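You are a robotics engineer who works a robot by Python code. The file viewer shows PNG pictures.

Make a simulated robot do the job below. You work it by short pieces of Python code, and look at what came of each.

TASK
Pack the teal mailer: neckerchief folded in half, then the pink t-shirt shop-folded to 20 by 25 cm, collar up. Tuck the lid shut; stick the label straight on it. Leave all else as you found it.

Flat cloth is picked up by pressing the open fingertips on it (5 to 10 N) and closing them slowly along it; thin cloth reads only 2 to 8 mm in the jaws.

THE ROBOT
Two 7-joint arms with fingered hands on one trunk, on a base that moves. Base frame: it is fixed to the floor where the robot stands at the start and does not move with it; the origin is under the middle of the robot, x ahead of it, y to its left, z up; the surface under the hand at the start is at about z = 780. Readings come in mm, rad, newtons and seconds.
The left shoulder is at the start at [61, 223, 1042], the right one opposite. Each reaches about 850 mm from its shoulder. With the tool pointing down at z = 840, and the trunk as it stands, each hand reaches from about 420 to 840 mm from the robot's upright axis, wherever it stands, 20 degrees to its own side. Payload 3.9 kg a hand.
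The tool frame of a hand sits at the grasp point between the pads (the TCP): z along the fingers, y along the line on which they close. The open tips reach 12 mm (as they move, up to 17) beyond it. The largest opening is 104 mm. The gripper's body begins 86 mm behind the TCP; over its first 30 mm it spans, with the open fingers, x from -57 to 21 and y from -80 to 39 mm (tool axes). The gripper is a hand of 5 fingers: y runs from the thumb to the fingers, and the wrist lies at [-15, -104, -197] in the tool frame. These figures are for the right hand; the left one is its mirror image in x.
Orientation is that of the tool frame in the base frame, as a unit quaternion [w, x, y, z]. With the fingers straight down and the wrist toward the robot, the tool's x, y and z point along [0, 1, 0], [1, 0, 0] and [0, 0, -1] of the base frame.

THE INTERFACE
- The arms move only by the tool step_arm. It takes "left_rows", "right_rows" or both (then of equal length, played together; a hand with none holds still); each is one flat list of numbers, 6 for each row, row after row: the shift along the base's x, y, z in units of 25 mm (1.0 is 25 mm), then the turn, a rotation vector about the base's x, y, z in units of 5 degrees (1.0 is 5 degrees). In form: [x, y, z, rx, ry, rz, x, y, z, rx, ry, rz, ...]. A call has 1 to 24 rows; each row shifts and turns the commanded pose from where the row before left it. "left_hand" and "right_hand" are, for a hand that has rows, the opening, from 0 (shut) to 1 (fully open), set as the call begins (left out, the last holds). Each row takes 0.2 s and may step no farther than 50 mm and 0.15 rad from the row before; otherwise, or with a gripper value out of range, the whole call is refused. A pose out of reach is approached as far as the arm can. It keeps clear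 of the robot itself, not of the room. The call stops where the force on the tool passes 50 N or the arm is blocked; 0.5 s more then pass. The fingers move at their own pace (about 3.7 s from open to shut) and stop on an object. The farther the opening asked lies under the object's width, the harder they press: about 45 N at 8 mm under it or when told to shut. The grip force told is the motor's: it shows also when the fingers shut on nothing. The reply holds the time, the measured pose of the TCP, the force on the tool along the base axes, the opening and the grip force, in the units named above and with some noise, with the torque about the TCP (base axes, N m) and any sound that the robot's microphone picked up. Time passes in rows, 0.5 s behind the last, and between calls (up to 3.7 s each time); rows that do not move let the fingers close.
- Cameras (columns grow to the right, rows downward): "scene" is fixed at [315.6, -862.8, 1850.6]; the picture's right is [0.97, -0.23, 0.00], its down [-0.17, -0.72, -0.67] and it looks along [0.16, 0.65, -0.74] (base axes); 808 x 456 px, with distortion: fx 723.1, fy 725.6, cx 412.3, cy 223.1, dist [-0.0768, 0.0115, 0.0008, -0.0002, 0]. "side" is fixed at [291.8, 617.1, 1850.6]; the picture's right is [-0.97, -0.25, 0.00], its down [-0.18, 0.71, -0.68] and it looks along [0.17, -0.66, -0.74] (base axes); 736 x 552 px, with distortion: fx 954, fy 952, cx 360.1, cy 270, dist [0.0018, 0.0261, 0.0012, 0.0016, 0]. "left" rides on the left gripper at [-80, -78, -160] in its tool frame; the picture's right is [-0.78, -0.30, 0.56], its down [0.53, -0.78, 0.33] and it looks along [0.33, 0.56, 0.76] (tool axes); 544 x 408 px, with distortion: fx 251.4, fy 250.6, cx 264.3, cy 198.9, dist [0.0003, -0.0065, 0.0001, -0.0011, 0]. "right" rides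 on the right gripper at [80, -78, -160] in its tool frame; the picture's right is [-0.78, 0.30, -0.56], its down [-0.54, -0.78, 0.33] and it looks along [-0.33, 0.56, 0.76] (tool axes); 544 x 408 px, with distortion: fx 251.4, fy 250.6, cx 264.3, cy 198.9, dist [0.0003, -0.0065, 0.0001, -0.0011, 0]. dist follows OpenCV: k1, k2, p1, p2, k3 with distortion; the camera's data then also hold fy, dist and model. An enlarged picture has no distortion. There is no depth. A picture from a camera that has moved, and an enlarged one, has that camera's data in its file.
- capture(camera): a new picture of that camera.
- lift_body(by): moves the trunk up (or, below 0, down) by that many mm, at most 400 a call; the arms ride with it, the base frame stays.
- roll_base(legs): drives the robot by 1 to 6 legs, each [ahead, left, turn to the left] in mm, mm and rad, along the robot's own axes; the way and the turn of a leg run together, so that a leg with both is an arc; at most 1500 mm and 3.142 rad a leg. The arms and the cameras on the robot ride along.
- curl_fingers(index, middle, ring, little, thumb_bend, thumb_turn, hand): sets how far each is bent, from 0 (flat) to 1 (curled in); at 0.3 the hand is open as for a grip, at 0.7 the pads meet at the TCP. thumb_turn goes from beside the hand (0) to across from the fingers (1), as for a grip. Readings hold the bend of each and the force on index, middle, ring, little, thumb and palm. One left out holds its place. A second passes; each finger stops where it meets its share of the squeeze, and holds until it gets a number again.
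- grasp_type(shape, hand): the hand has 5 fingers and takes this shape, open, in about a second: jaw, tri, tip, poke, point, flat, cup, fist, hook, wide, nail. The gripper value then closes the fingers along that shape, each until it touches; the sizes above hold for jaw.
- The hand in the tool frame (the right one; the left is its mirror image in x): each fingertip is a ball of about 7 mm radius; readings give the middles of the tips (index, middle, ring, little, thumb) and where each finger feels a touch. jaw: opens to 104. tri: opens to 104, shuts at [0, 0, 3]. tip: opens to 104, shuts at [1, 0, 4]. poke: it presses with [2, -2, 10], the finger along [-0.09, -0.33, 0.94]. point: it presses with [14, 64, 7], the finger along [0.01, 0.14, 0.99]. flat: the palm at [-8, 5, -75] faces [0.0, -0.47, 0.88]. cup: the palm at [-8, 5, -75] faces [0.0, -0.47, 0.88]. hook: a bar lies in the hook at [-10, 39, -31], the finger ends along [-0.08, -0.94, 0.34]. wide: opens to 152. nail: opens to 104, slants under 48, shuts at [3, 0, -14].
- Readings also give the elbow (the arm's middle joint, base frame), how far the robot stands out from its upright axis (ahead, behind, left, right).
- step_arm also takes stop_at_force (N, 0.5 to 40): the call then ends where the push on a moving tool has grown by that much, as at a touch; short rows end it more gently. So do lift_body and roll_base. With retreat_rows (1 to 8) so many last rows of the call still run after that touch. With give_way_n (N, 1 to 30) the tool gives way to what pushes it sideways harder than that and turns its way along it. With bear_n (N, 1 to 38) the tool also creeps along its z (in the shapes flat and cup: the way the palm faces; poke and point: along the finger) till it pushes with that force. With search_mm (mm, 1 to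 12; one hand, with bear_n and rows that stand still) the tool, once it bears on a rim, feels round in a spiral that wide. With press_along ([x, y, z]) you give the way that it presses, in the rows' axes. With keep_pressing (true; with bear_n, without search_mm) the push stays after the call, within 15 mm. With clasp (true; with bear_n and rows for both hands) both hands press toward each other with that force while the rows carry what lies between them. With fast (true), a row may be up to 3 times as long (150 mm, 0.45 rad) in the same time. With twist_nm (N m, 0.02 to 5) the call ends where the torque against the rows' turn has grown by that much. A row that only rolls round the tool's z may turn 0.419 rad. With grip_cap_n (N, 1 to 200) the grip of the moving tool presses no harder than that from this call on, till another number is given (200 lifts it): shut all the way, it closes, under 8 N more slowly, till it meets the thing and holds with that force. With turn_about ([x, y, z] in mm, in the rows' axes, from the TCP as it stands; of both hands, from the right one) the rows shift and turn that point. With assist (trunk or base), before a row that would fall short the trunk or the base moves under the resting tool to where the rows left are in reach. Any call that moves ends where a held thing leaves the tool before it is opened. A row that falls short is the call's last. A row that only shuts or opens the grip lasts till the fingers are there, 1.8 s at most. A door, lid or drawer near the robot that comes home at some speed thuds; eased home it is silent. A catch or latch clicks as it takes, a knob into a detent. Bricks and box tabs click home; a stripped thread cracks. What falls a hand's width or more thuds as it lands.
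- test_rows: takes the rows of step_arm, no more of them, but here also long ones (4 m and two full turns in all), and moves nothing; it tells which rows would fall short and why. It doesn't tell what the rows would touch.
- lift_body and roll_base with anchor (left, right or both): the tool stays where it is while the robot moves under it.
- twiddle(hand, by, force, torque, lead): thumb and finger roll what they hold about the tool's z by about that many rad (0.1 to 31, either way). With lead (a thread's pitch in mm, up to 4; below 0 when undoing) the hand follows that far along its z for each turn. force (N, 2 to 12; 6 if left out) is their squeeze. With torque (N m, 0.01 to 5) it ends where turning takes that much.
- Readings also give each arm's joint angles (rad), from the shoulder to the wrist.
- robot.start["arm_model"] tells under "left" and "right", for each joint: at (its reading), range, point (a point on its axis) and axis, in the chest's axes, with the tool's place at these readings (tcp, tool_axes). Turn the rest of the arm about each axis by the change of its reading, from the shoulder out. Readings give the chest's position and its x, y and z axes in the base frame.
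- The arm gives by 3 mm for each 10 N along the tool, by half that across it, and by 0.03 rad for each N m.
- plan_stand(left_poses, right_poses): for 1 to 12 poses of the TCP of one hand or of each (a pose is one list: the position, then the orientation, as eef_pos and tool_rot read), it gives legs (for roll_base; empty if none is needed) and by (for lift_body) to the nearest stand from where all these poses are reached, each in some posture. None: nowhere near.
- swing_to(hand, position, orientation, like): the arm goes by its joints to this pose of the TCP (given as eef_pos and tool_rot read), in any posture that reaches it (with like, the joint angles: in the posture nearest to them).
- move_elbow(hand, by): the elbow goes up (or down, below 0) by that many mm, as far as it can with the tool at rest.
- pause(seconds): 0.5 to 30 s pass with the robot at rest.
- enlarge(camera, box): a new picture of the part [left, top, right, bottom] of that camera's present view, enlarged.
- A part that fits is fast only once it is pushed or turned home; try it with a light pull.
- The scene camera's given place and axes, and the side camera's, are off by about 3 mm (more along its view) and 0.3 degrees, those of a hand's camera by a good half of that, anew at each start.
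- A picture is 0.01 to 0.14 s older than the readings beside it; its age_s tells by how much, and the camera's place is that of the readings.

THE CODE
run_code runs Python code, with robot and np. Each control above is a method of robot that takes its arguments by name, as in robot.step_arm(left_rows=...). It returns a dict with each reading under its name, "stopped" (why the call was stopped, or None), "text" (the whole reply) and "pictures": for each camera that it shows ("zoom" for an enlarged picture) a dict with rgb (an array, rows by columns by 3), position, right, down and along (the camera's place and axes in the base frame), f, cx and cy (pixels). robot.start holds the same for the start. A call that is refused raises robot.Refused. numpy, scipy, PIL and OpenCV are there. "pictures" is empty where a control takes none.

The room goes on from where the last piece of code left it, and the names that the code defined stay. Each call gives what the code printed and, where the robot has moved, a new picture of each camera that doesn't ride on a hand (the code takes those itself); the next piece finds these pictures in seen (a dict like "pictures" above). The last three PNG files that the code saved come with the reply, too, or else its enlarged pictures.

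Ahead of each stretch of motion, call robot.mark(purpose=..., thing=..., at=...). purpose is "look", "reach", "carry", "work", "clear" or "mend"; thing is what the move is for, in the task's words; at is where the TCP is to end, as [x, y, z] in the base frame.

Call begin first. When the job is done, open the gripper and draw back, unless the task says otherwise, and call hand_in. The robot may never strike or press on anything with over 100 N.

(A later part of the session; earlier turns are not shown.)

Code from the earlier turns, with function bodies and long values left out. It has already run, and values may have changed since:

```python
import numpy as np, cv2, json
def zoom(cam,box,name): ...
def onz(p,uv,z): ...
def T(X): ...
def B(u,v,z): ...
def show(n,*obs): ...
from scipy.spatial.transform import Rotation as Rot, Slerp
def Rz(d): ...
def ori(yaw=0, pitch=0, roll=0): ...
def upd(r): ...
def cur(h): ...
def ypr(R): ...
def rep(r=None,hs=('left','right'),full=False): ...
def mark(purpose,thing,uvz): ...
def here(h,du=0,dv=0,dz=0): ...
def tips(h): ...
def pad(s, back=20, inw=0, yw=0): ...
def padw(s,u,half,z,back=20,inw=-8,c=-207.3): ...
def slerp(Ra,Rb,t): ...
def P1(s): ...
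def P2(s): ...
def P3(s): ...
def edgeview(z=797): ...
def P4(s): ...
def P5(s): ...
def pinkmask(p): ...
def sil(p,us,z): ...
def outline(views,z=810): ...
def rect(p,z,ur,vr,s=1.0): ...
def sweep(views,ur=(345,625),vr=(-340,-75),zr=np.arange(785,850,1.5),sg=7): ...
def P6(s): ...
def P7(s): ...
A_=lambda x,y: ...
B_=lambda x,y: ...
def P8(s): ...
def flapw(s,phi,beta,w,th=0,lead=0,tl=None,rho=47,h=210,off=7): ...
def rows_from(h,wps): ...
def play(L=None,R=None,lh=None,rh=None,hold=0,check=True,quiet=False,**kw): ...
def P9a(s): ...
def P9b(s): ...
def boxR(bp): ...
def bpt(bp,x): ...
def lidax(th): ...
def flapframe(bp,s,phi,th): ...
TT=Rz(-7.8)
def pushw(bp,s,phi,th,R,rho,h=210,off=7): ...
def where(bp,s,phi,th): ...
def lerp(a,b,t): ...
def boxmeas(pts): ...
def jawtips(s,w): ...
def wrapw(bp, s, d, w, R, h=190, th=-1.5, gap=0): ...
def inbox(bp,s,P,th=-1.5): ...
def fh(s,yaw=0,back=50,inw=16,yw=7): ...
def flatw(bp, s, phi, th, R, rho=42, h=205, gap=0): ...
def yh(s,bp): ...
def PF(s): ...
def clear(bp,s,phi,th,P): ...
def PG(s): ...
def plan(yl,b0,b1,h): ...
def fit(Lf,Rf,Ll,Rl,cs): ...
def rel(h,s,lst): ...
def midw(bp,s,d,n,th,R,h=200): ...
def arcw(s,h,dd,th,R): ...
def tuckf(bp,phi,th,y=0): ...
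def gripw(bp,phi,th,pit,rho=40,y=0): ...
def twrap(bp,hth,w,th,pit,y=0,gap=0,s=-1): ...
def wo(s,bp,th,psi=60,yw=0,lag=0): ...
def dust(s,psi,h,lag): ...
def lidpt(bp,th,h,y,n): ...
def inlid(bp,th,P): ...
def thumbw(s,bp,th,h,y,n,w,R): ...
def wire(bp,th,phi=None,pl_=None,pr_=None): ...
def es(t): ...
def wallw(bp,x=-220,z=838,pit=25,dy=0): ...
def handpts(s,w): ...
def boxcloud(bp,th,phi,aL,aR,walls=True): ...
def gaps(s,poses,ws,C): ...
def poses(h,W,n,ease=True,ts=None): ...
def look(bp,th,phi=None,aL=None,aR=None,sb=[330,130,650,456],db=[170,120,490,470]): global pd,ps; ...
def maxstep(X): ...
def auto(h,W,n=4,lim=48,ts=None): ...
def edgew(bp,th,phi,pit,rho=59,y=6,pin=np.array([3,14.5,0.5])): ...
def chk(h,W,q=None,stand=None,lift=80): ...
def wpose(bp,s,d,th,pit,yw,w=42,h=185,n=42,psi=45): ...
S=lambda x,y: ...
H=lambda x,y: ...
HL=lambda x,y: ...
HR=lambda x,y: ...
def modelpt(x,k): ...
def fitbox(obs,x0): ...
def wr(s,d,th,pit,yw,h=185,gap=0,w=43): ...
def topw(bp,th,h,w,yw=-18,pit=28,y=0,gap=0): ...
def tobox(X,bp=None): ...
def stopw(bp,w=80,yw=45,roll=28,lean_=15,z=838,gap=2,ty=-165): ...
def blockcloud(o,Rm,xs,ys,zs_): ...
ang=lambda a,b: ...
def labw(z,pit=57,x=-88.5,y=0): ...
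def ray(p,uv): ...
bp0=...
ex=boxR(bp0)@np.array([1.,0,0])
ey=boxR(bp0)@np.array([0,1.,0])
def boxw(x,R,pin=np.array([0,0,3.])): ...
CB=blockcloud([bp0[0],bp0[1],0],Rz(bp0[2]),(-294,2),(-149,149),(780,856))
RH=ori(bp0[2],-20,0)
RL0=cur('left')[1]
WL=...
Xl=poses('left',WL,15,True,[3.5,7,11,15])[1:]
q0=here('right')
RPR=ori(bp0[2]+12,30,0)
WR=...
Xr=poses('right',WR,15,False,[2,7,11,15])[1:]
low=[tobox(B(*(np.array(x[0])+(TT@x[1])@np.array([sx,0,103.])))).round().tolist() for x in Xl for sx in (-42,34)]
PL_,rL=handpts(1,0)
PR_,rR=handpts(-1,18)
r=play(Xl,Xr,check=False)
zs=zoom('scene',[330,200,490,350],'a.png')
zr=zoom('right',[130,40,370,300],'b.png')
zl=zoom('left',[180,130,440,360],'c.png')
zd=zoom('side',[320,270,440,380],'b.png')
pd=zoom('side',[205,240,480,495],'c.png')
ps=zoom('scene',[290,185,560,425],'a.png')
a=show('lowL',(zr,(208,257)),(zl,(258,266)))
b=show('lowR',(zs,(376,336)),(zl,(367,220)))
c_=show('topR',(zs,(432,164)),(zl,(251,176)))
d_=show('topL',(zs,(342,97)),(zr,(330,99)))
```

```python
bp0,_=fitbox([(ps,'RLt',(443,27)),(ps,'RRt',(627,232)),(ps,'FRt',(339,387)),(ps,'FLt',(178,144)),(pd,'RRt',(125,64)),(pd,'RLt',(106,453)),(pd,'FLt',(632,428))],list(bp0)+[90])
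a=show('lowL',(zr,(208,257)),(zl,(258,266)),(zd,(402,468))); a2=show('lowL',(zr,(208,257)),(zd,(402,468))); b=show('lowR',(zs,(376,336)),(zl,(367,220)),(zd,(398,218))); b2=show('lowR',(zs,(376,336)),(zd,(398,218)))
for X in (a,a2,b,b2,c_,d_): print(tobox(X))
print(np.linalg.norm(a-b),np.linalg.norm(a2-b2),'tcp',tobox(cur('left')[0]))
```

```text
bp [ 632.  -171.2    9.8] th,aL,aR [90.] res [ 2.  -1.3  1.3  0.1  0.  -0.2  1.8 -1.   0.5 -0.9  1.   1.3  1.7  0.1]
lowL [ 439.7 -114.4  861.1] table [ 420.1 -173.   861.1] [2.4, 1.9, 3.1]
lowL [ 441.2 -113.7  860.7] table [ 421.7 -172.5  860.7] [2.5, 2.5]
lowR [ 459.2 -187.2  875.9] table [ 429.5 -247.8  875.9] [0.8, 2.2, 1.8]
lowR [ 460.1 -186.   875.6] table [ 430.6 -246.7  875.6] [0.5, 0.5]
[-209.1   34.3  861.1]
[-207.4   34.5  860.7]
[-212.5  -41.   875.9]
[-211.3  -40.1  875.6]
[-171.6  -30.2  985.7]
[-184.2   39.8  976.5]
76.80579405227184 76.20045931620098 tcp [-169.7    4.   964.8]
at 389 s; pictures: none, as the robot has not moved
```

```python
ex=boxR(bp0)@np.array([1.,0,0]); ey=boxR(bp0)@np.array([0,1.,0])
p,R=cur('left'); La=(a+a2)/2; Lb=(b+b2)/2
ev=(La-Lb)/np.linalg.norm(La-Lb); tgt=TT.T@ey; ax=np.cross(ev,tgt); Rc_=Rot.from_rotvec(ax/np.linalg.norm(ax)*np.arcsin(np.linalg.norm(ax))).as_matrix()
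RH2=Rc_@R; print(ypr(RH2))
pinL=np.array([0,-2,3.3]); rel=Rz(-bp0[2])@TT@Rc_@((La+Lb)/2-(p+R@pinL)); print('lower edge from pinch',rel.round(1))
rad=np.hypot(rel[0],rel[2]); a0=np.degrees(np.arctan2(-rel[2],-rel[0])); yp=4-rel[1]; xe=-212; ze=851.5
def arcw(al,dz=0): return boxw([xe+rad*np.cos(np.radians(al)),yp,ze+dz+rad*np.sin(np.radians(al))],RH2,pinL)
WL=[arcw(a0,9),arcw(a0-7,0),arcw(50),arcw(37)]
Xl=poses('left',WL,11,True,[3.5,5.5,8,11])[1:]; print(maxstep(Xl),rad,a0,[tobox(B(*x[0])).round().tolist() for x in Xl])
r=robot.test_rows(left_rows=rows_from('left',Xl)); print(r['text'][:300]); chk('left',WL)
```

```text
[ 12.5 -19.8  11.3]
lower edge from pinch [-37.4   9.6 -93.8]
(np.float64(14.33492239253489), np.float64(4.102885785944824)) 101.00404549148342 68.25599109925095 [[-170.0, 2.0, 965.0], [-171.0, -1.0, 964.0], [-172.0, -4.0, 962.0], [-172.0, -6.0, 958.0], [-166.0, -6.0, 948.0], [-155.0, -6.0, 939.0], [-145.0, -6.0, 932.0], [-138.0, -6.0, 926.0], [-133.0, -6.0, 921.0], [-130.0, -6.0, 917.0], [-128.0, -6.0, 915.0]]
every row is in reach
left fingertips at the last pose, as now bent (base frame): [[531.0, -133.0, 909.0], [528.0, -116.0, 912.0], [519.0, -103.0, 919.0], [521.0, -89.0, 933.0], [521.0, -130.0, 914.0]]
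  left [ 464. -206.  957.] [ 1.93 -0.19 -2.04  0.78  1.78 -1.43  1.01] 0.0 0.0 elbow [ 211.  -44. 1209.] wrist [ 440. -241. 1176.]
  left [ 475. -204.  942.] [ 1.89 -0.22 -2.05  0.7   1.77 -1.42  0.96] 0.0 0.0 elbow [ 213.  -53. 1194.] wrist [ 450. -239. 1162.]
  left [ 491. -202.  931.] [ 1.82 -0.28 -2.06  0.53  1.77 -1.41  0.87] 0.2 0.0 elbow [ 213.  -71. 1173.] wrist [ 466. -236. 1151.]
  left [ 507. -199.  915.] [ 1.67 -0.36 -1.68  0.27  1.34 -1.47  0.73] 1.4 0.2 elbow [ 209.  -98. 1134.] wrist [ 480. -233. 1134.]
at 389 s; pictures: scene, side
```

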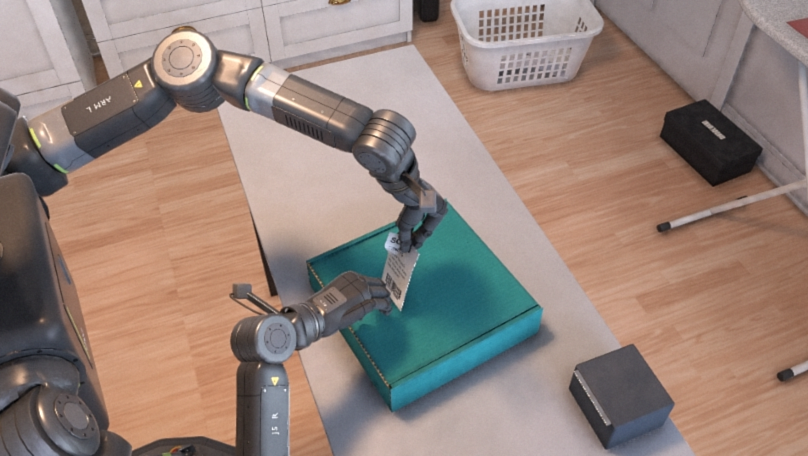

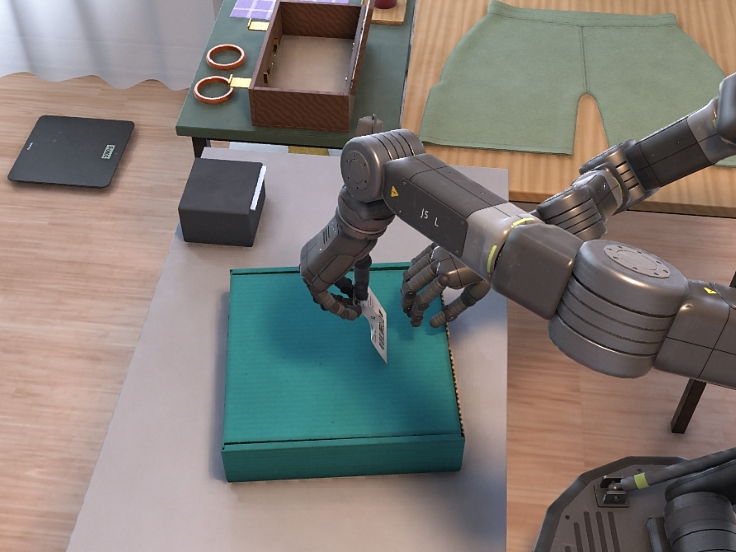

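```python
WL=[arcw(a0,11),arcw(a0-8,3.5),arcw(50,2),arcw(38,0)]
Xl=poses('left',WL,11,True,[3.5,5.5,8,11])[1:]
mark('mend','label (lay it on the lid)',Xl[-1][0])
r=play(Xl,None)
zs=zoom('scene',[350,220,490,340],'a.png'); zd=zoom('side',[290,280,430,390],'b.png'); zl=zoom('left',[200,130,480,380],'c.png'); zr=robot.enlarge(camera='right',box=[130,100,370,300])['pictures']['zoom']
```

```text
t 392.1 stopped: None
   left_touch : [[-5.2, -2.3, 2.7], [11.7, 0.1, 3.1], None, None, [-0.2, -1.7, 4.0]]
   left joints allow a turn about the tool's z of : [0.873, 0.0]
  left [ 506.1 -199.4  915.9] ypr [ 12.3 -19.9  11. ] F [0.2 0.1 0.4] w 0.0 grip 9.2 ff [6.1, 2.3, 0.0, 0.0, 8.7, 0.0] elbow [ 210.  -93. 1141.]
a.png (455, 808, 3) 2747.7 374.6 11.5
b.png (550, 736, 3) 4764.2 368.5 -50.0
c.png (410, 544, 3) 406.3 147.1 112.4
at 392 s; pictures: scene, side, a.png, b.png, c.png
```

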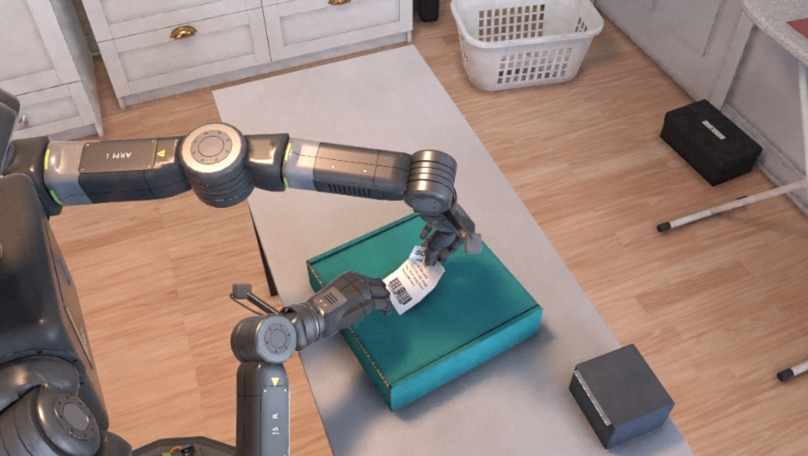

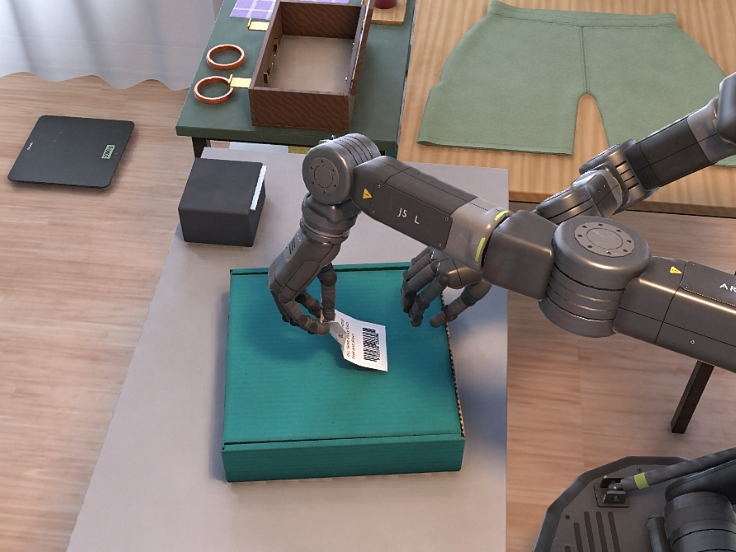

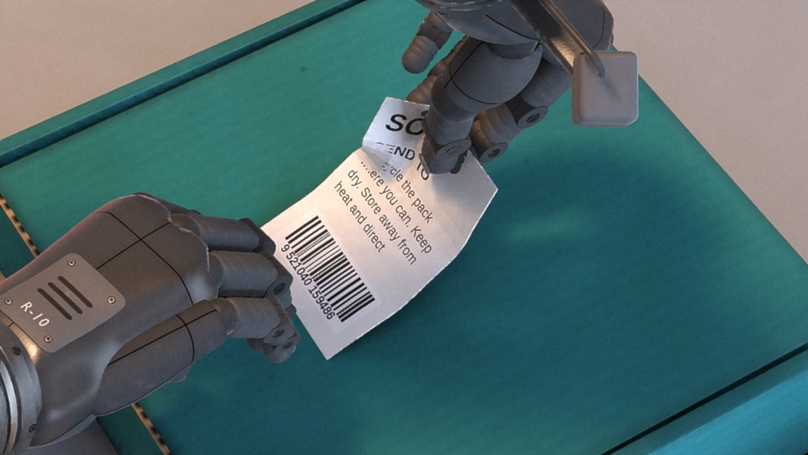

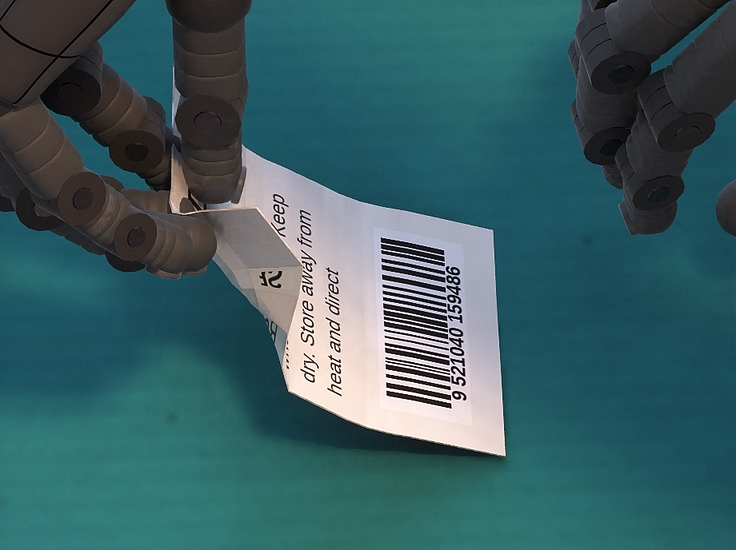

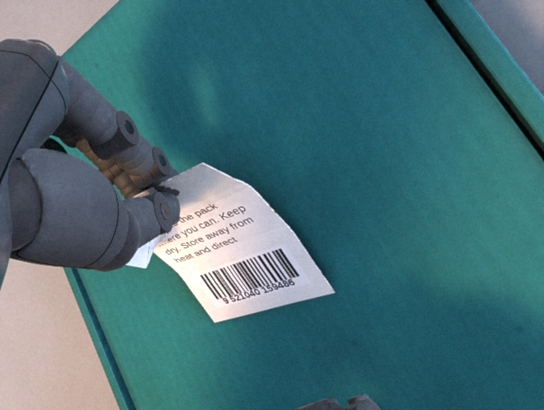

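```python
a=show('nearL',(zd,(505,456)),(zl,(215,323))); b=show('nearR',(zd,(493,229)),(zs,(327,360)),(zl,(335,293))); b2=show('nearR',(zd,(493,229)),(zs,(327,360))); h1=show('hingeR',(zd,(361,202)),(zs,(411,299)))
for X in (a,b,b2,h1): print(tobox(X))
for zz in (854,856):
    A_,B_=tobox(onz(zd,(505,456),zz)),tobox(onz(zd,(493,229),zz)); d=A_-B_; print(zz,A_,B_,np.degrees(np.arctan2(d[1],d[0]))-90,np.linalg.norm(d))
    A_,B_=tobox(onz(zl,(215,323),zz)),tobox(onz(zl,(335,293),zz)); d=A_-B_; print(zz,A_,B_,np.degrees(np.arctan2(d[1],d[0]))-90,np.linalg.norm(d))
```

```text
nearL [ 438.4 -109.3  855.7] table [ 419.5 -167.8  855.7] [1.8, 1.8]
nearR [ 458.9 -181.7  856.8] table [ 430.  -242.3  856.8] [1.7, 0.8, 1.9]
nearR [ 459.5 -180.5  856.5] table [ 430.8 -241.2  856.5] [0.7, 0.7]
hingeR [ 496.7 -168.8  872.2] table [ 469.2 -234.6  872.2] [2.9, 2.9]
[-208.8   39.5  855.7]
[-211.1  -35.7  856.8]
[-210.1  -34.7  856.5]
[-171.2  -34.8  872.2]
854 [-207.1   38.8  854. ] [-209.7  -37.1  854. ] -1.9619341065098013 75.94451922291694
854 [-211.3   40.8  854. ] [-213.5  -35.7  854. ] -1.6472677493168533 76.5316274490488
856 [-206.9   40.3  856. ] [-209.5  -35.4  856. ] -1.9671134850404002 75.74463677383369
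856 [-210.6   39.3  856. ] [-212.9  -36.5  856. ] -1.7379930332101594 75.83488643098241
at 392 s; pictures: none, as the robot has not moved
```

```python
p0=here('left'); cN=bpt(bp0,[-209,2,856]); L1=(tuple(cN+Rz(1.8)@(np.array(p0[0])-cN)),Rz(1.8)@p0[1])
RPR=ori(bp0[2]+8,44,0); tb=np.array([0,-17.5,3.9])
R1=boxw([-196,1,874],RPR,tb); print(tobox(B(*R1[0])))
Xr=poses('right',[boxw([-212,-2,882],RPR,tb),R1],6,True,[3.5,6])[1:]; Xl=poses('left',[L1],3)[1:]; Xl+=[Xl[-1]]*3
PL_,rL=handpts(1,0); PR_,rR=handpts(-1,18)
print('hand to hand',[int((np.linalg.norm((np.array(x[0])+PR_@(TT@x[1]).T)[:,None]-(np.array(y[0])+PL_@(TT@y[1]).T)[None],axis=2)-rR[:,None]-rL[None]).min()) for x,y in zip(Xr,Xl)])
print(gaps(-1,[boxw([-196,1,862],RPR,tb)],[18],CB), ((np.array(R1[0])+jawtips(-1,18)@(TT@RPR).T-[bp0[0],bp0[1],0])@Rz(bp0[2])).round().tolist())
mark('work','label: press it on',boxw([-196,1,862],RPR,tb)[0])
r=play(Xl,Xr)
if r is not None:
    zd=zoom('side',[290,280,430,390],'b.png'); zl=zoom('left',[200,130,480,380],'c.png')
```

```text
[-186.3    2.4  889. ]
hand to hand [84, 63, 40, 27, 22, 22]
[(0, 16)] [[-174.0, 10.0, 897.0], [-171.0, -7.0, 897.0], [-171.0, -24.0, 899.0], [-178.0, -39.0, 910.0], [-196.0, 1.0, 875.0]]
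t 393.7 stopped: None
   left_touch : [[-4.3, -2.1, 3.1], [11.5, 0.7, 2.5], None, None, [0.4, -2.1, 3.5]]
   left joints allow a turn about the tool's z of : [0.873, 0.0]
   right joints allow a turn about the tool's z of : [0.873, -1.745]
  left [ 505.7 -196.7  916. ] ypr [ 14.  -20.1  11.2] F [0.3 0.1 0.3] w 0.0 grip 9.8 ff [6.0, 2.2, 0.1, 0.0, 8.6, 0.0] elbow [ 210.  -93. 1141.]
  right [ 448.  -200.5  888.8] ypr [17.7 44.2  0.1] F [-0.2  0.1  0.2] w 18.0 grip 0.1 ff [0.0, 0.0, 0.1, 0.0, 0.0, 0.0] elbow [  99. -521.  855.]
b.png (550, 736, 3) 4764.2 368.5 -50.0
c.png (410, 544, 3) 406.3 147.1 112.4
at 394 s; pictures: scene, side, b.png, c.png
```

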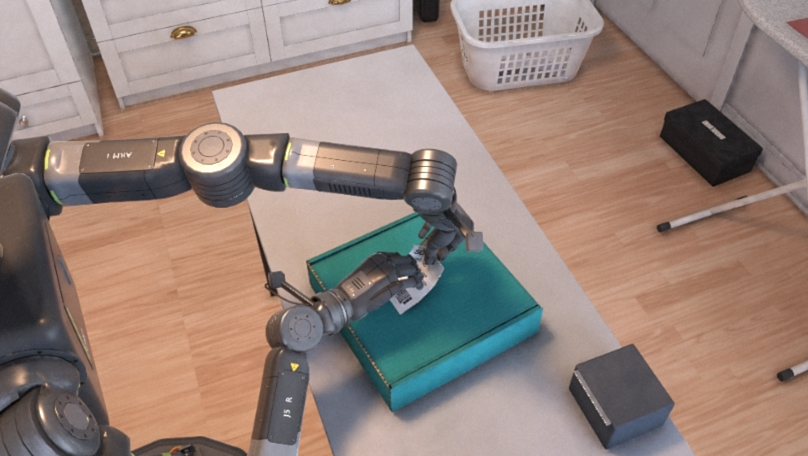

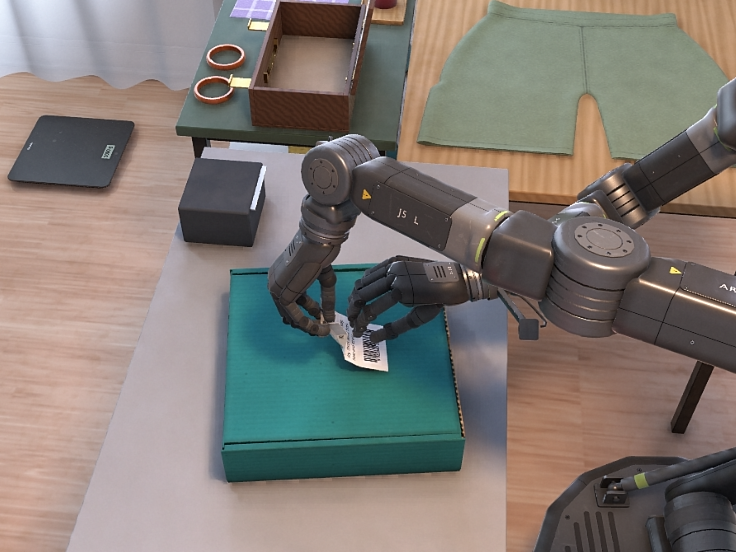

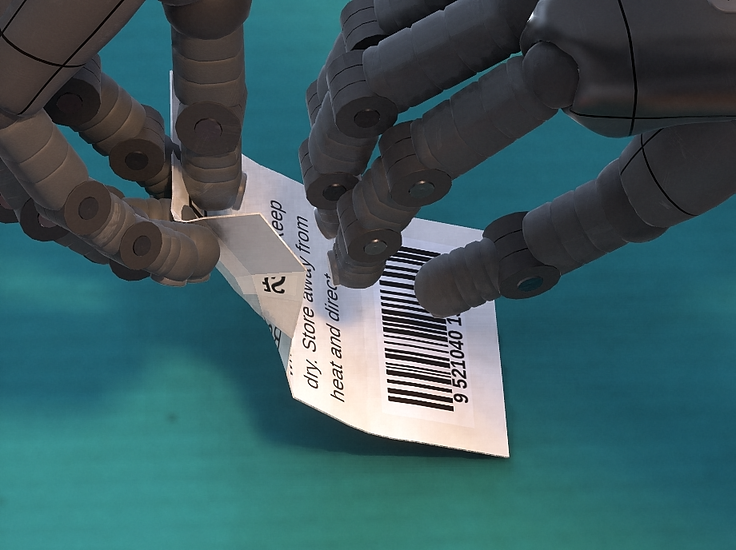

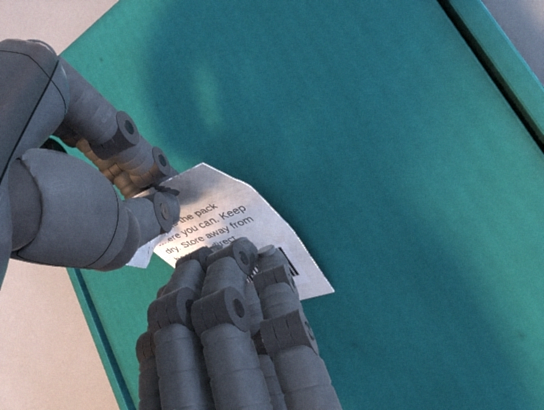

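```python
dr=[4.5,4,3,3,2.5,2.5,2,2]; dl=[1,3,3,2,1,0.5,0,0]
r=upd(robot.step_arm(right_rows=sum([[0,0,-d/25,0,0,0] for d in dr],[]),left_rows=sum([[0,0,-d/25,0,0,0] for d in dl],[]),stop_at_force=9)); rep(r)
print(((tips('right')-[bp0[0],bp0[1],0])@Rz(bp0[2])).round(1).tolist())
zs=zoom('scene',[350,220,490,340],'a.png'); zd=zoom('side',[290,280,430,390],'b.png'); pd=zoom('side',[370,380,480,490],'c.png')
```

```text
t 396.3 stopped: stopped in row 8 (right hand): the force on the tool changed by as much as was asked; the commanded pose now lies on the row's line, as far along as the tool got
   left_touch : [[-4.9, -1.8, 3.9], [12.2, -0.2, 4.5], None, None, [0.4, -2.4, 2.4]]
   right_touch : [None, None, None, None, [3.5, -18.1, 12.4]]
   left joints allow a turn about the tool's z of : [0.873, 0.0]
   right joints allow a turn about the tool's z of : [0.698, -1.745]
   stopped in row 8 (right hand) : the force on the tool changed by as much as was asked; the commanded pose now lies on the row's line, as far along as the tool got
  left [ 505.2 -196.5  905.8] ypr [ 14.1 -20.   11.1] F [0.6 0.3 0.5] w 0.0 grip 10.1 ff [6.3, 2.4, 0.1, 0.0, 8.5, 0.1] elbow [ 210.  -91. 1135.]
  right [ 448.4 -200.2  874.2] ypr [17.9 44.6  0.2] F [ 2.2 -0.3  6.5] w 19.1 grip 0.1 ff [0.0, 0.1, 0.0, 0.1, 6.3, 0.1] elbow [  90. -520.  850.]
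[[-172.5, 10.3, 883.2], [-171.1, -6.3, 883.0], [-170.1, -22.7, 885.9], [-175.1, -37.8, 895.2], [-193.9, 1.3, 861.1]]
a.png (455, 808, 3) 2747.7 374.6 11.5
b.png (550, 736, 3) 4764.2 368.5 -50.0
c.png (550, 736, 3) 4767.8 44.0 -550.5
at 396 s; pictures: scene, side, a.png, b.png, c.png
```

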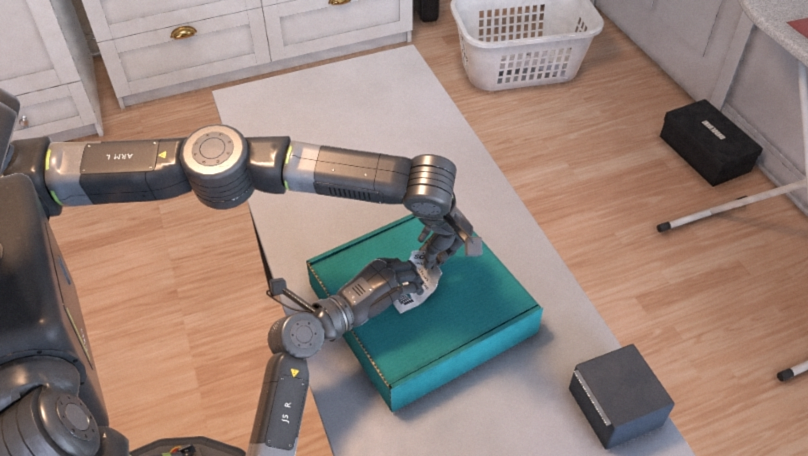

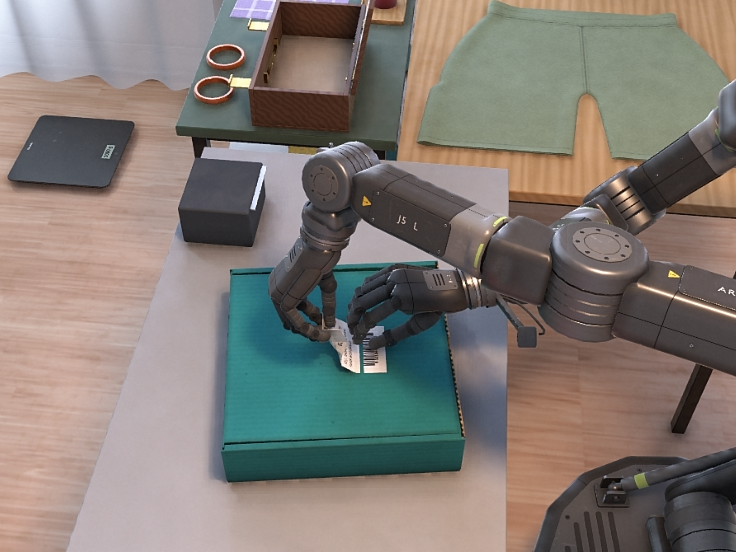

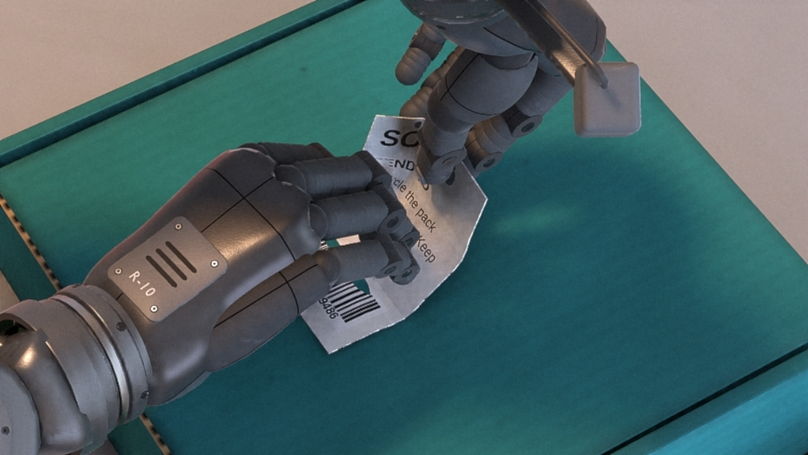

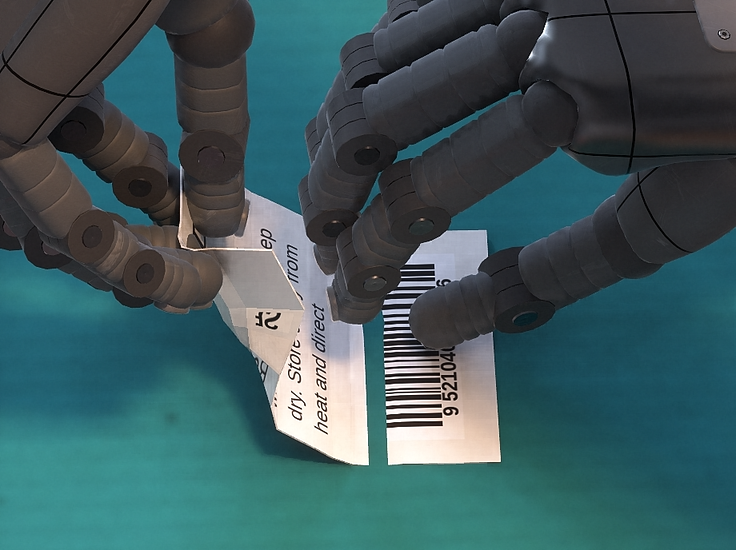

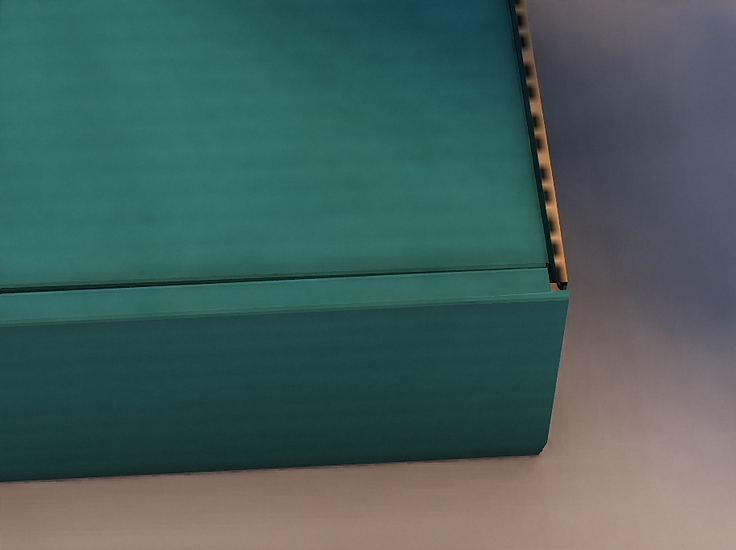

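```python
A_,B_,C_=tobox(onz(zd,(500,461),855)),tobox(onz(zd,(487,230),855)),tobox(onz(zd,(388,463),855)); d=A_-B_; print(A_,B_,C_,np.degrees(np.arctan2(d[1],d[0]))-90)
RL0=cur('left')[1]; RL1=ori(bp0[2]-42,7,0); tbL=np.array([0,-22.5,3])
WL=[(here('left',2,0,0)[0],RL0),boxw([-112,-2,908],slerp(RL0,RL1,0.3)),boxw([-100,-4,902],slerp(RL0,RL1,0.62)),boxw([-114,3,879],RL1,tbL)]
Xl=poses('left',WL,13,False,[2,5.5,8.5,13])[1:]
pr_,Rr_=cur('right'); PR_,rR=handpts(-1,19); PR_=np.array([T(pr_+Rr_@x) for x in PR_]); PL_,rL=handpts(1,30)
print(maxstep(Xl),[int((np.linalg.norm((np.array(x[0])+PL_@(TT@x[1]).T)[:,None]-PR_[None],axis=2)-rL[:,None]-rR[None]).min()) for x in Xl])
for i,x in enumerate(Xl): print(((np.array(x[0])+jawtips(1,min(30,5.6*(i+1)))@(TT@x[1]).T-[bp0[0],bp0[1],0])@Rz(bp0[2]))[[0,2,4]].round().tolist())
r=robot.test_rows(left_rows=rows_from('left',Xl)); print(r['text'][:200])
```

```text
[-205.7   41.1  855. ] [-208.  -36.  855.] [-176.6   40.1  855. ] -1.708705872865096
(np.float64(6.31664467894146), np.float64(6.027681905472834)) [13, 14, 17, 22, 28, 32, 35, 38, 38, 38, 35, 33, 30]
[[-121.0, -7.0, 898.0], [-122.0, 25.0, 908.0], [-139.0, -4.0, 907.0]]
[[-117.0, -7.0, 897.0], [-118.0, 25.0, 907.0], [-141.0, -5.0, 908.0]]
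[[-111.0, -8.0, 898.0], [-110.0, 25.0, 906.0], [-140.0, -4.0, 909.0]]
[[-103.0, -8.0, 900.0], [-101.0, 25.0, 907.0], [-138.0, -2.0, 912.0]]
[[-95.0, -10.0, 902.0], [-91.0, 23.0, 908.0], [-135.0, 0.0, 913.0]]
[[-90.0, -12.0, 902.0], [-83.0, 21.0, 908.0], [-132.0, 2.0, 913.0]]
[[-86.0, -14.0, 902.0], [-76.0, 18.0, 907.0], [-127.0, 3.0, 910.0]]
[[-83.0, -17.0, 900.0], [-71.0, 14.0, 905.0], [-122.0, 5.0, 906.0]]
[[-82.0, -19.0, 899.0], [-67.0, 11.0, 902.0], [-120.0, 6.0, 902.0]]
[[-82.0, -21.0, 896.0], [-65.0, 8.0, 900.0], [-118.0, 6.0, 898.0]]
[[-83.0, -24.0, 893.0], [-64.0, 4.0, 896.0], [-116.0, 5.0, 892.0]]
[[-84.0, -27.0, 889.0], [-63.0, -0.0, 892.0], [-115.0, 5.0, 886.0]]
[[-85.0, -31.0, 884.0], [-63.0, -5.0, 887.0], [-114.0, 3.0, 879.0]]
every row is in reach
left fingertips at the last pose, as now bent (base frame): [[560.0, -131.0, 881.0], [570.0, -117.0, 882.0], [571.0, -100.0, 883.0], [578.0, -87.0, 896.0], [554.0, -121.0, 880.0]
at 396 s; pictures: scene, side
```

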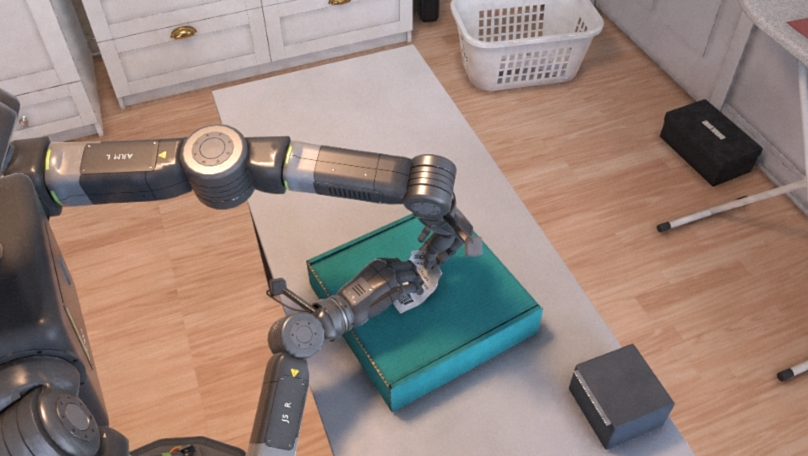

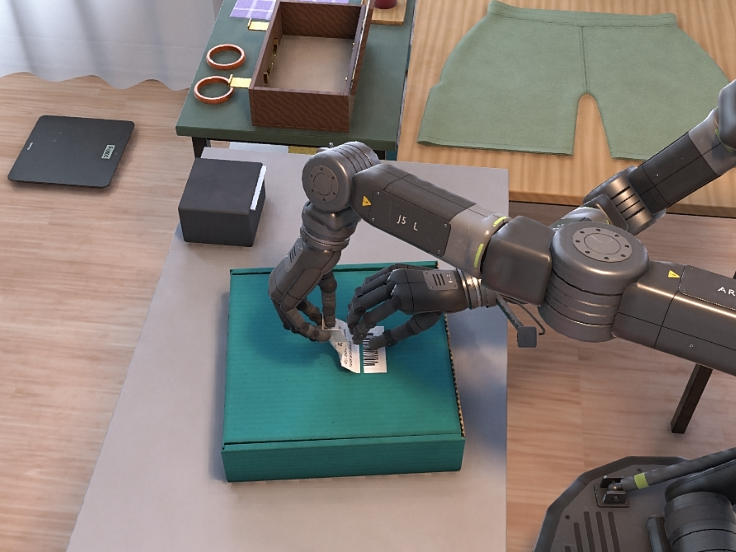

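```python
mark('clear','label (let go of its top)',WL[-1][0])
r=upd(robot.step_arm(left_rows=[0.]*6,left_hand=32/104)); rep(r)
zs=zoom('scene',[350,220,490,340],'a.png'); zd=zoom('side',[290,280,430,390],'b.png'); zl=zoom('left',[200,130,480,380],'c.png')
```

```text
t 398.1 stopped: None
   left_mean force : [0.53, 0.28, 0.21]
   right_mean force : [2.21, 0.41, 7.73]
   right_touch : [None, None, None, None, [3.5, -19.0, 12.7]]
   left joints allow a turn about the tool's z of : [0.873, 0.0]
  left [ 505.1 -196.3  905.9] ypr [ 14.1 -20.   11.1] F [0.7 0.2 0.2] w 33.8 grip 0.0 ff [0.0, 0.1, 0.1, 0.1, 0.1, 0.1] elbow [ 210.  -91. 1135.]
  right [ 449.2 -200.6  875.1] ypr [17.9 44.8  0.3] F [2.4 0.4 8.5] w 19.1 grip 0.1 ff [0.0, 0.0, 0.0, 0.1, 8.4, 0.0] elbow [  90. -520.  850.]
a.png (455, 808, 3) 2747.7 374.6 11.5
b.png (550, 736, 3) 4764.2 368.5 -50.0
c.png (410, 544, 3) 406.3 147.1 112.4
at 398 s; pictures: scene, side, a.png, b.png, c.png
```

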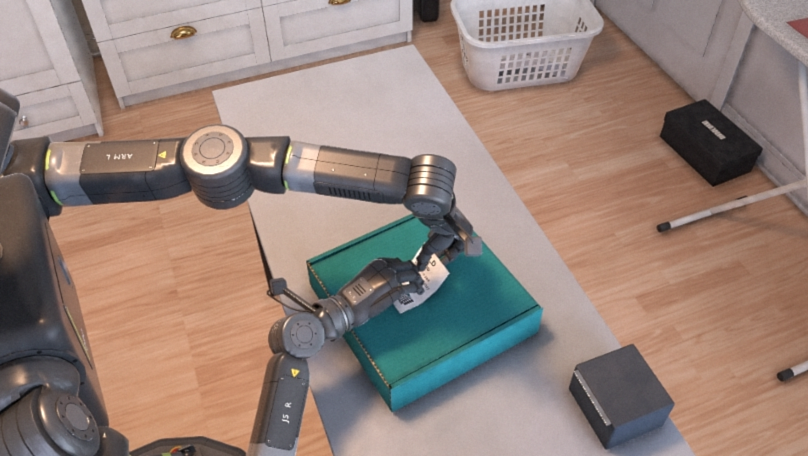

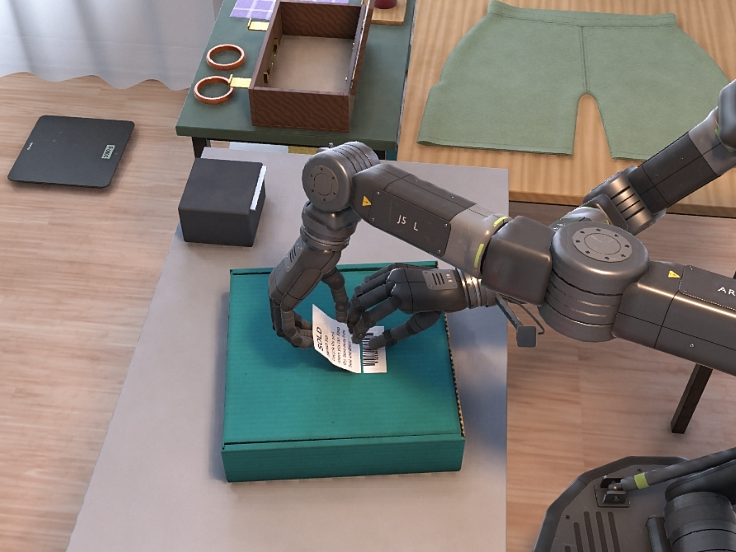

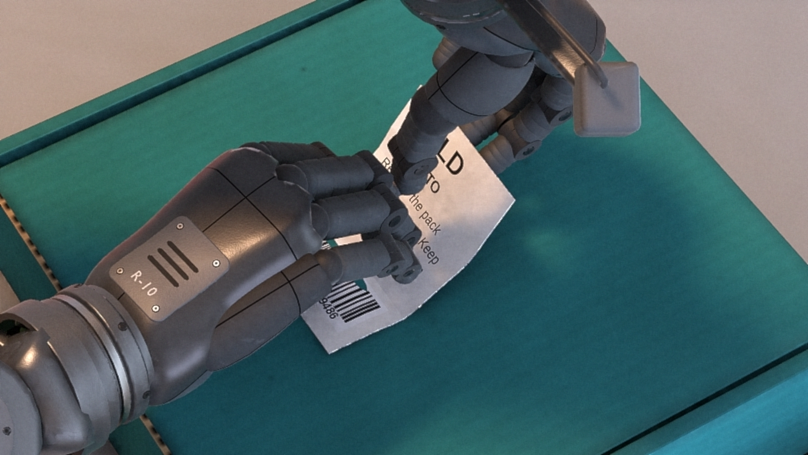

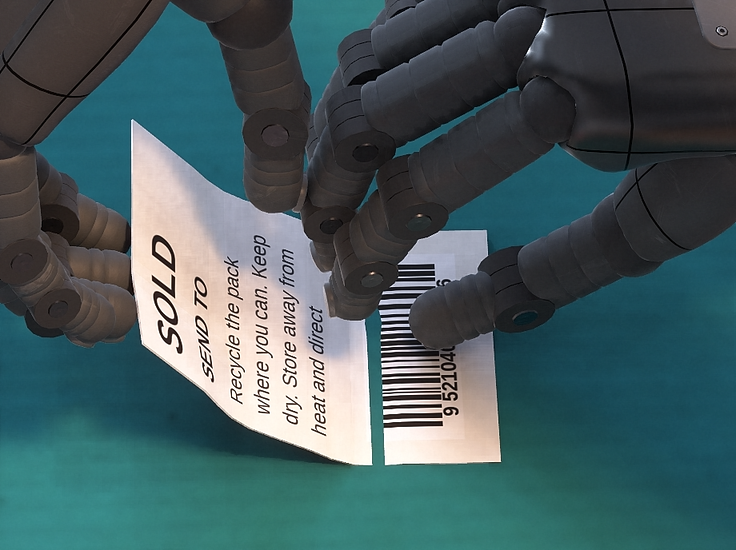

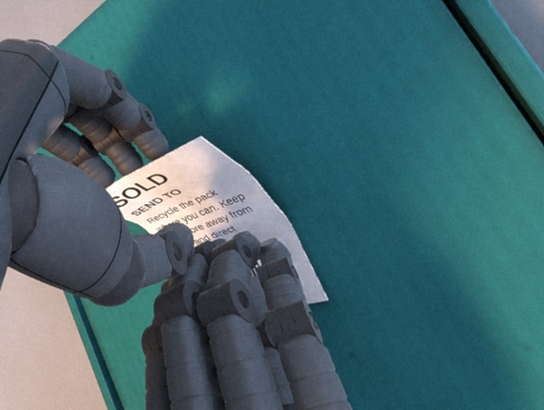

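```python
tbL=np.array([0,-24,3])
WL=[boxw([-110,-2,908],slerp(RL0,RL1,0.3)),boxw([-98,-4,902],slerp(RL0,RL1,0.62)),boxw([-112,3,877],RL1,tbL)]
Xl=poses('left',WL,11,False,[3.5,6.5,11])[1:]
mark('work','label: press its far part on',Xl[-1][0])
r=play(Xl,None); rep(None,['right'])
zs=zoom('scene',[350,220,490,340],'a.png'); zd=zoom('side',[290,280,430,390],'b.png'); zl=zoom('left',[200,130,480,380],'c.png')
```

```text
t 401.4 stopped: None
   right_touch : [None, None, None, None, [3.1, -20.1, 12.4]]
   left joints allow a turn about the tool's z of : [0.698, -1.571]
  left [ 540.7 -199.9  881.9] ypr [-32.3   7.   -0.1] F [-0.2  0.   0. ] w 31.7 grip 0.1 ff [0.0, 0.1, 0.1, 0.0, 0.0, 0.1] elbow [ 214.   81. 1098.]
  right [ 448.3 -199.9  875.7] ypr [17.9 44.4  0.2] F [ 1.  -0.8  9.4] w 17.6 grip 0.0 ff [0.0, 0.1, 0.1, 0.0, 9.2, 0.0] elbow [  91. -520.  851.]
a.png (455, 808, 3) 2747.7 374.6 11.5
b.png (550, 736, 3) 4764.2 368.5 -50.0
c.png (410, 544, 3) 406.3 147.1 112.4
at 401 s; pictures: scene, side, a.png, b.png, c.png
```

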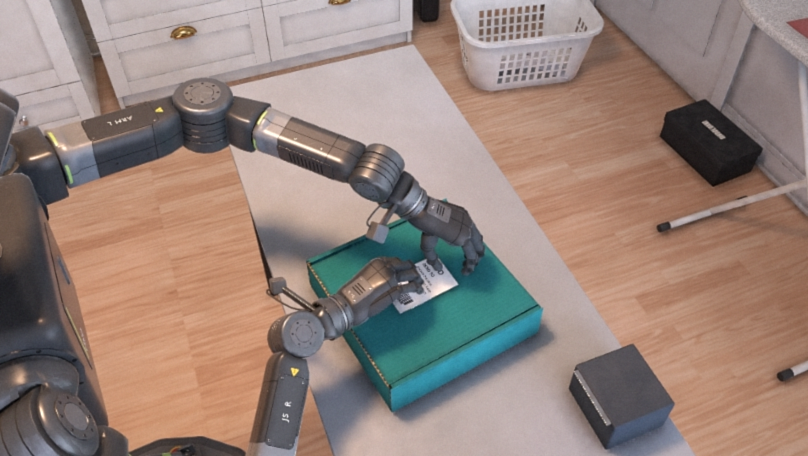

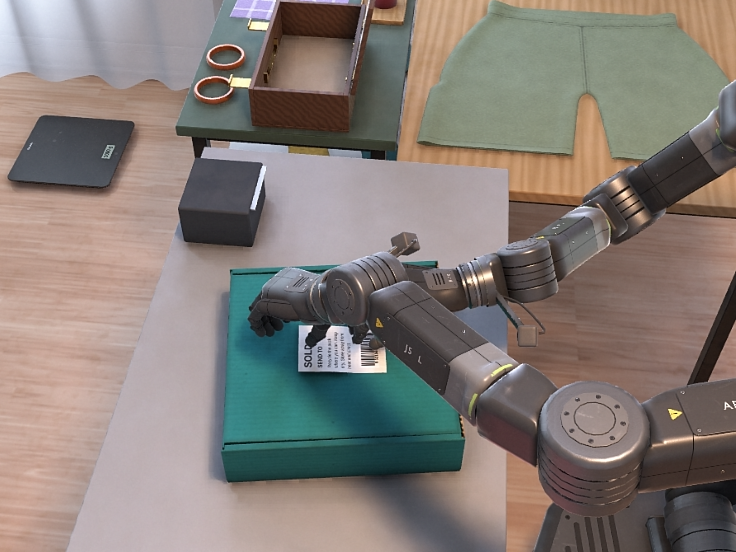

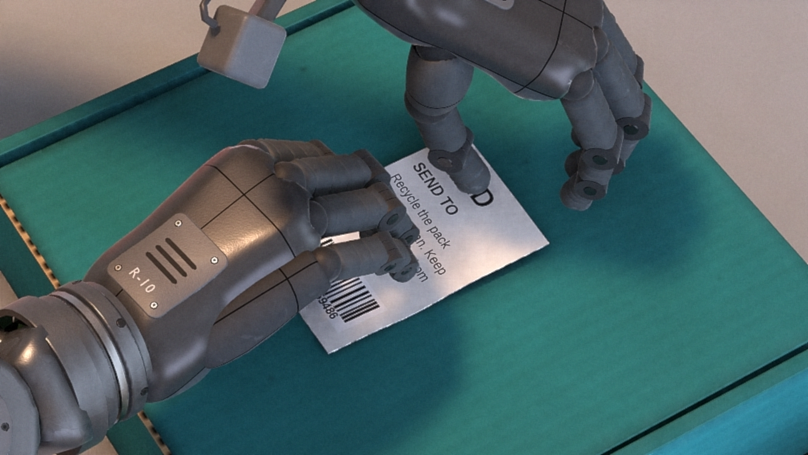

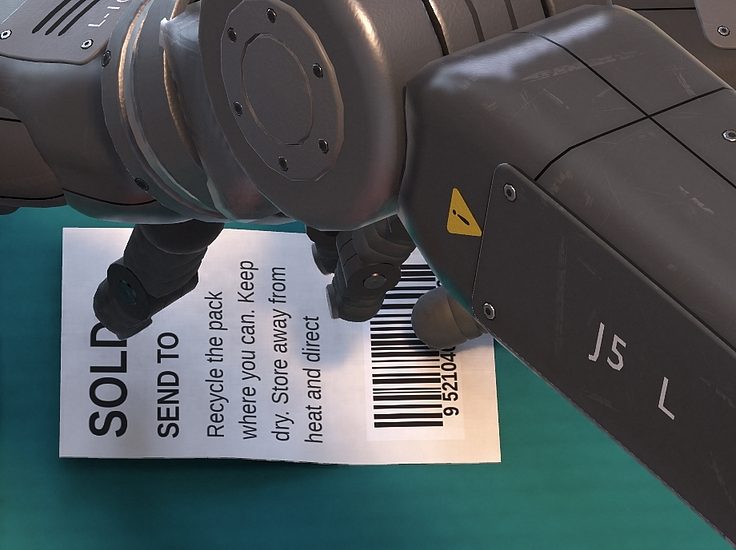

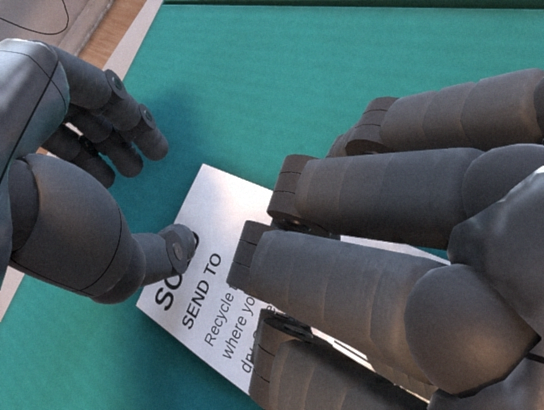

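```python
ps=zoom('scene',[290,185,560,425],'a.png'); pd=zoom('side',[205,240,480,495],'c.png')
a=show('farR',(zs,(550,244)),(zd,(63,227))); print(tobox(a))
nr=tobox(onz(zs,(329,354),856)); fr=tobox(onz(zs,(550,244),tobox(a)[2])); nl=tobox(onz(zd,(500,461),856)); fl=tobox(onz(zd,(59,458),tobox(a)[2])); fr2=tobox(onz(zd,(63,227),tobox(a)[2]))
print(nr,fr,nl,fl,fr2); print('right edge',ang(fr,nr),'left edge',ang(fl,nl),'far edge',ang(fl,fr2)-90)
```

```text
a.png (455, 808, 3) 1366.1 379.5 71.9
c.png (550, 736, 3) 2055.7 406.0 64.9
farR [ 570.1 -147.2  863.6] table [ 544.8 -223.2  863.6] [0.5, 0.5]
[-94.7 -36.4 863.6]
[-208.3  -32.   856. ] [-95.1 -36.4 863.6] [-205.5   41.8  856. ] [-92.1  40.  863.6] [-94.1 -36.6 863.6]
right edge -2.2259238951140317 left edge -0.90938044919914 far edge -1.4956335522308706
at 401 s; pictures: a.png, c.png
```

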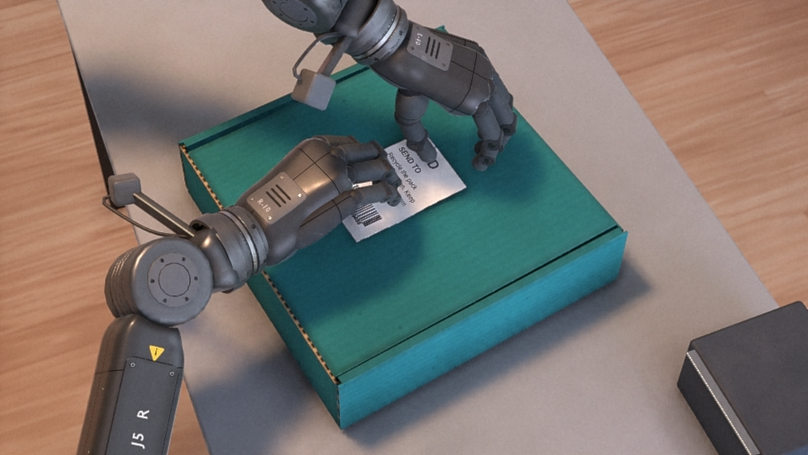

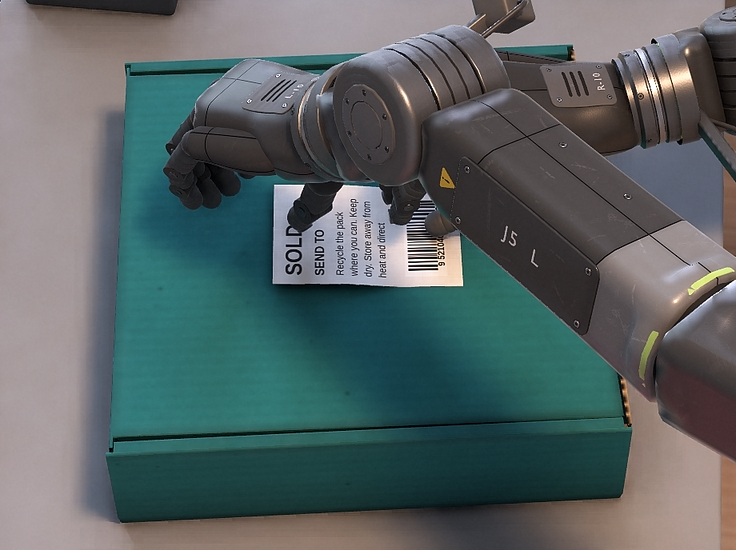

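```python
r=upd(robot.step_arm(left_rows=sum([[0,0,-d/25,0,0,0] for d in (4.5,4,3,2.5,2,2,2)],[]),stop_at_force=11)); rep(r)
print(((tips('left')-[bp0[0],bp0[1],0])@Rz(bp0[2])).round(1).tolist())
zs=zoom('scene',[370,235,480,330],'a.png'); zd=zoom('side',[285,305,405,395],'b.png')
```

```text
t 403.4 stopped: None
   left_touch : [None, None, None, None, [-2.4, -27.0, 11.8]]
   right_touch : [None, None, None, None, [3.9, -19.0, 12.8]]
   left joints allow a turn about the tool's z of : [0.698, -1.571]
  left [ 540.8 -199.8  869. ] ypr [-32.3   7.   -0.1] F [-1.4  1.2 10.4] w 33.5 grip 0.0 ff [0.0, 0.1, 0.0, 0.0, 10.2, 0.0] elbow [ 214.   78. 1090.]
  right [ 448.4 -200.1  875. ] ypr [17.8 44.5  0.1] F [ 2.9 -0.7  7.4] w 20.2 grip 0.1 ff [0.0, 0.0, 0.1, 0.1, 7.1, 0.1] elbow [  91. -520.  851.]
[[-81.5, -33.4, 867.5], [-70.2, -19.6, 867.7], [-59.1, -8.8, 871.0], [-49.0, 1.9, 884.2], [-111.0, 2.3, 863.1]]
a.png (455, 808, 3) 3467.9 342.8 -56.9
b.png (550, 736, 3) 5824.4 460.1 -214.3
at 403 s; pictures: scene, side, a.png, b.png
```

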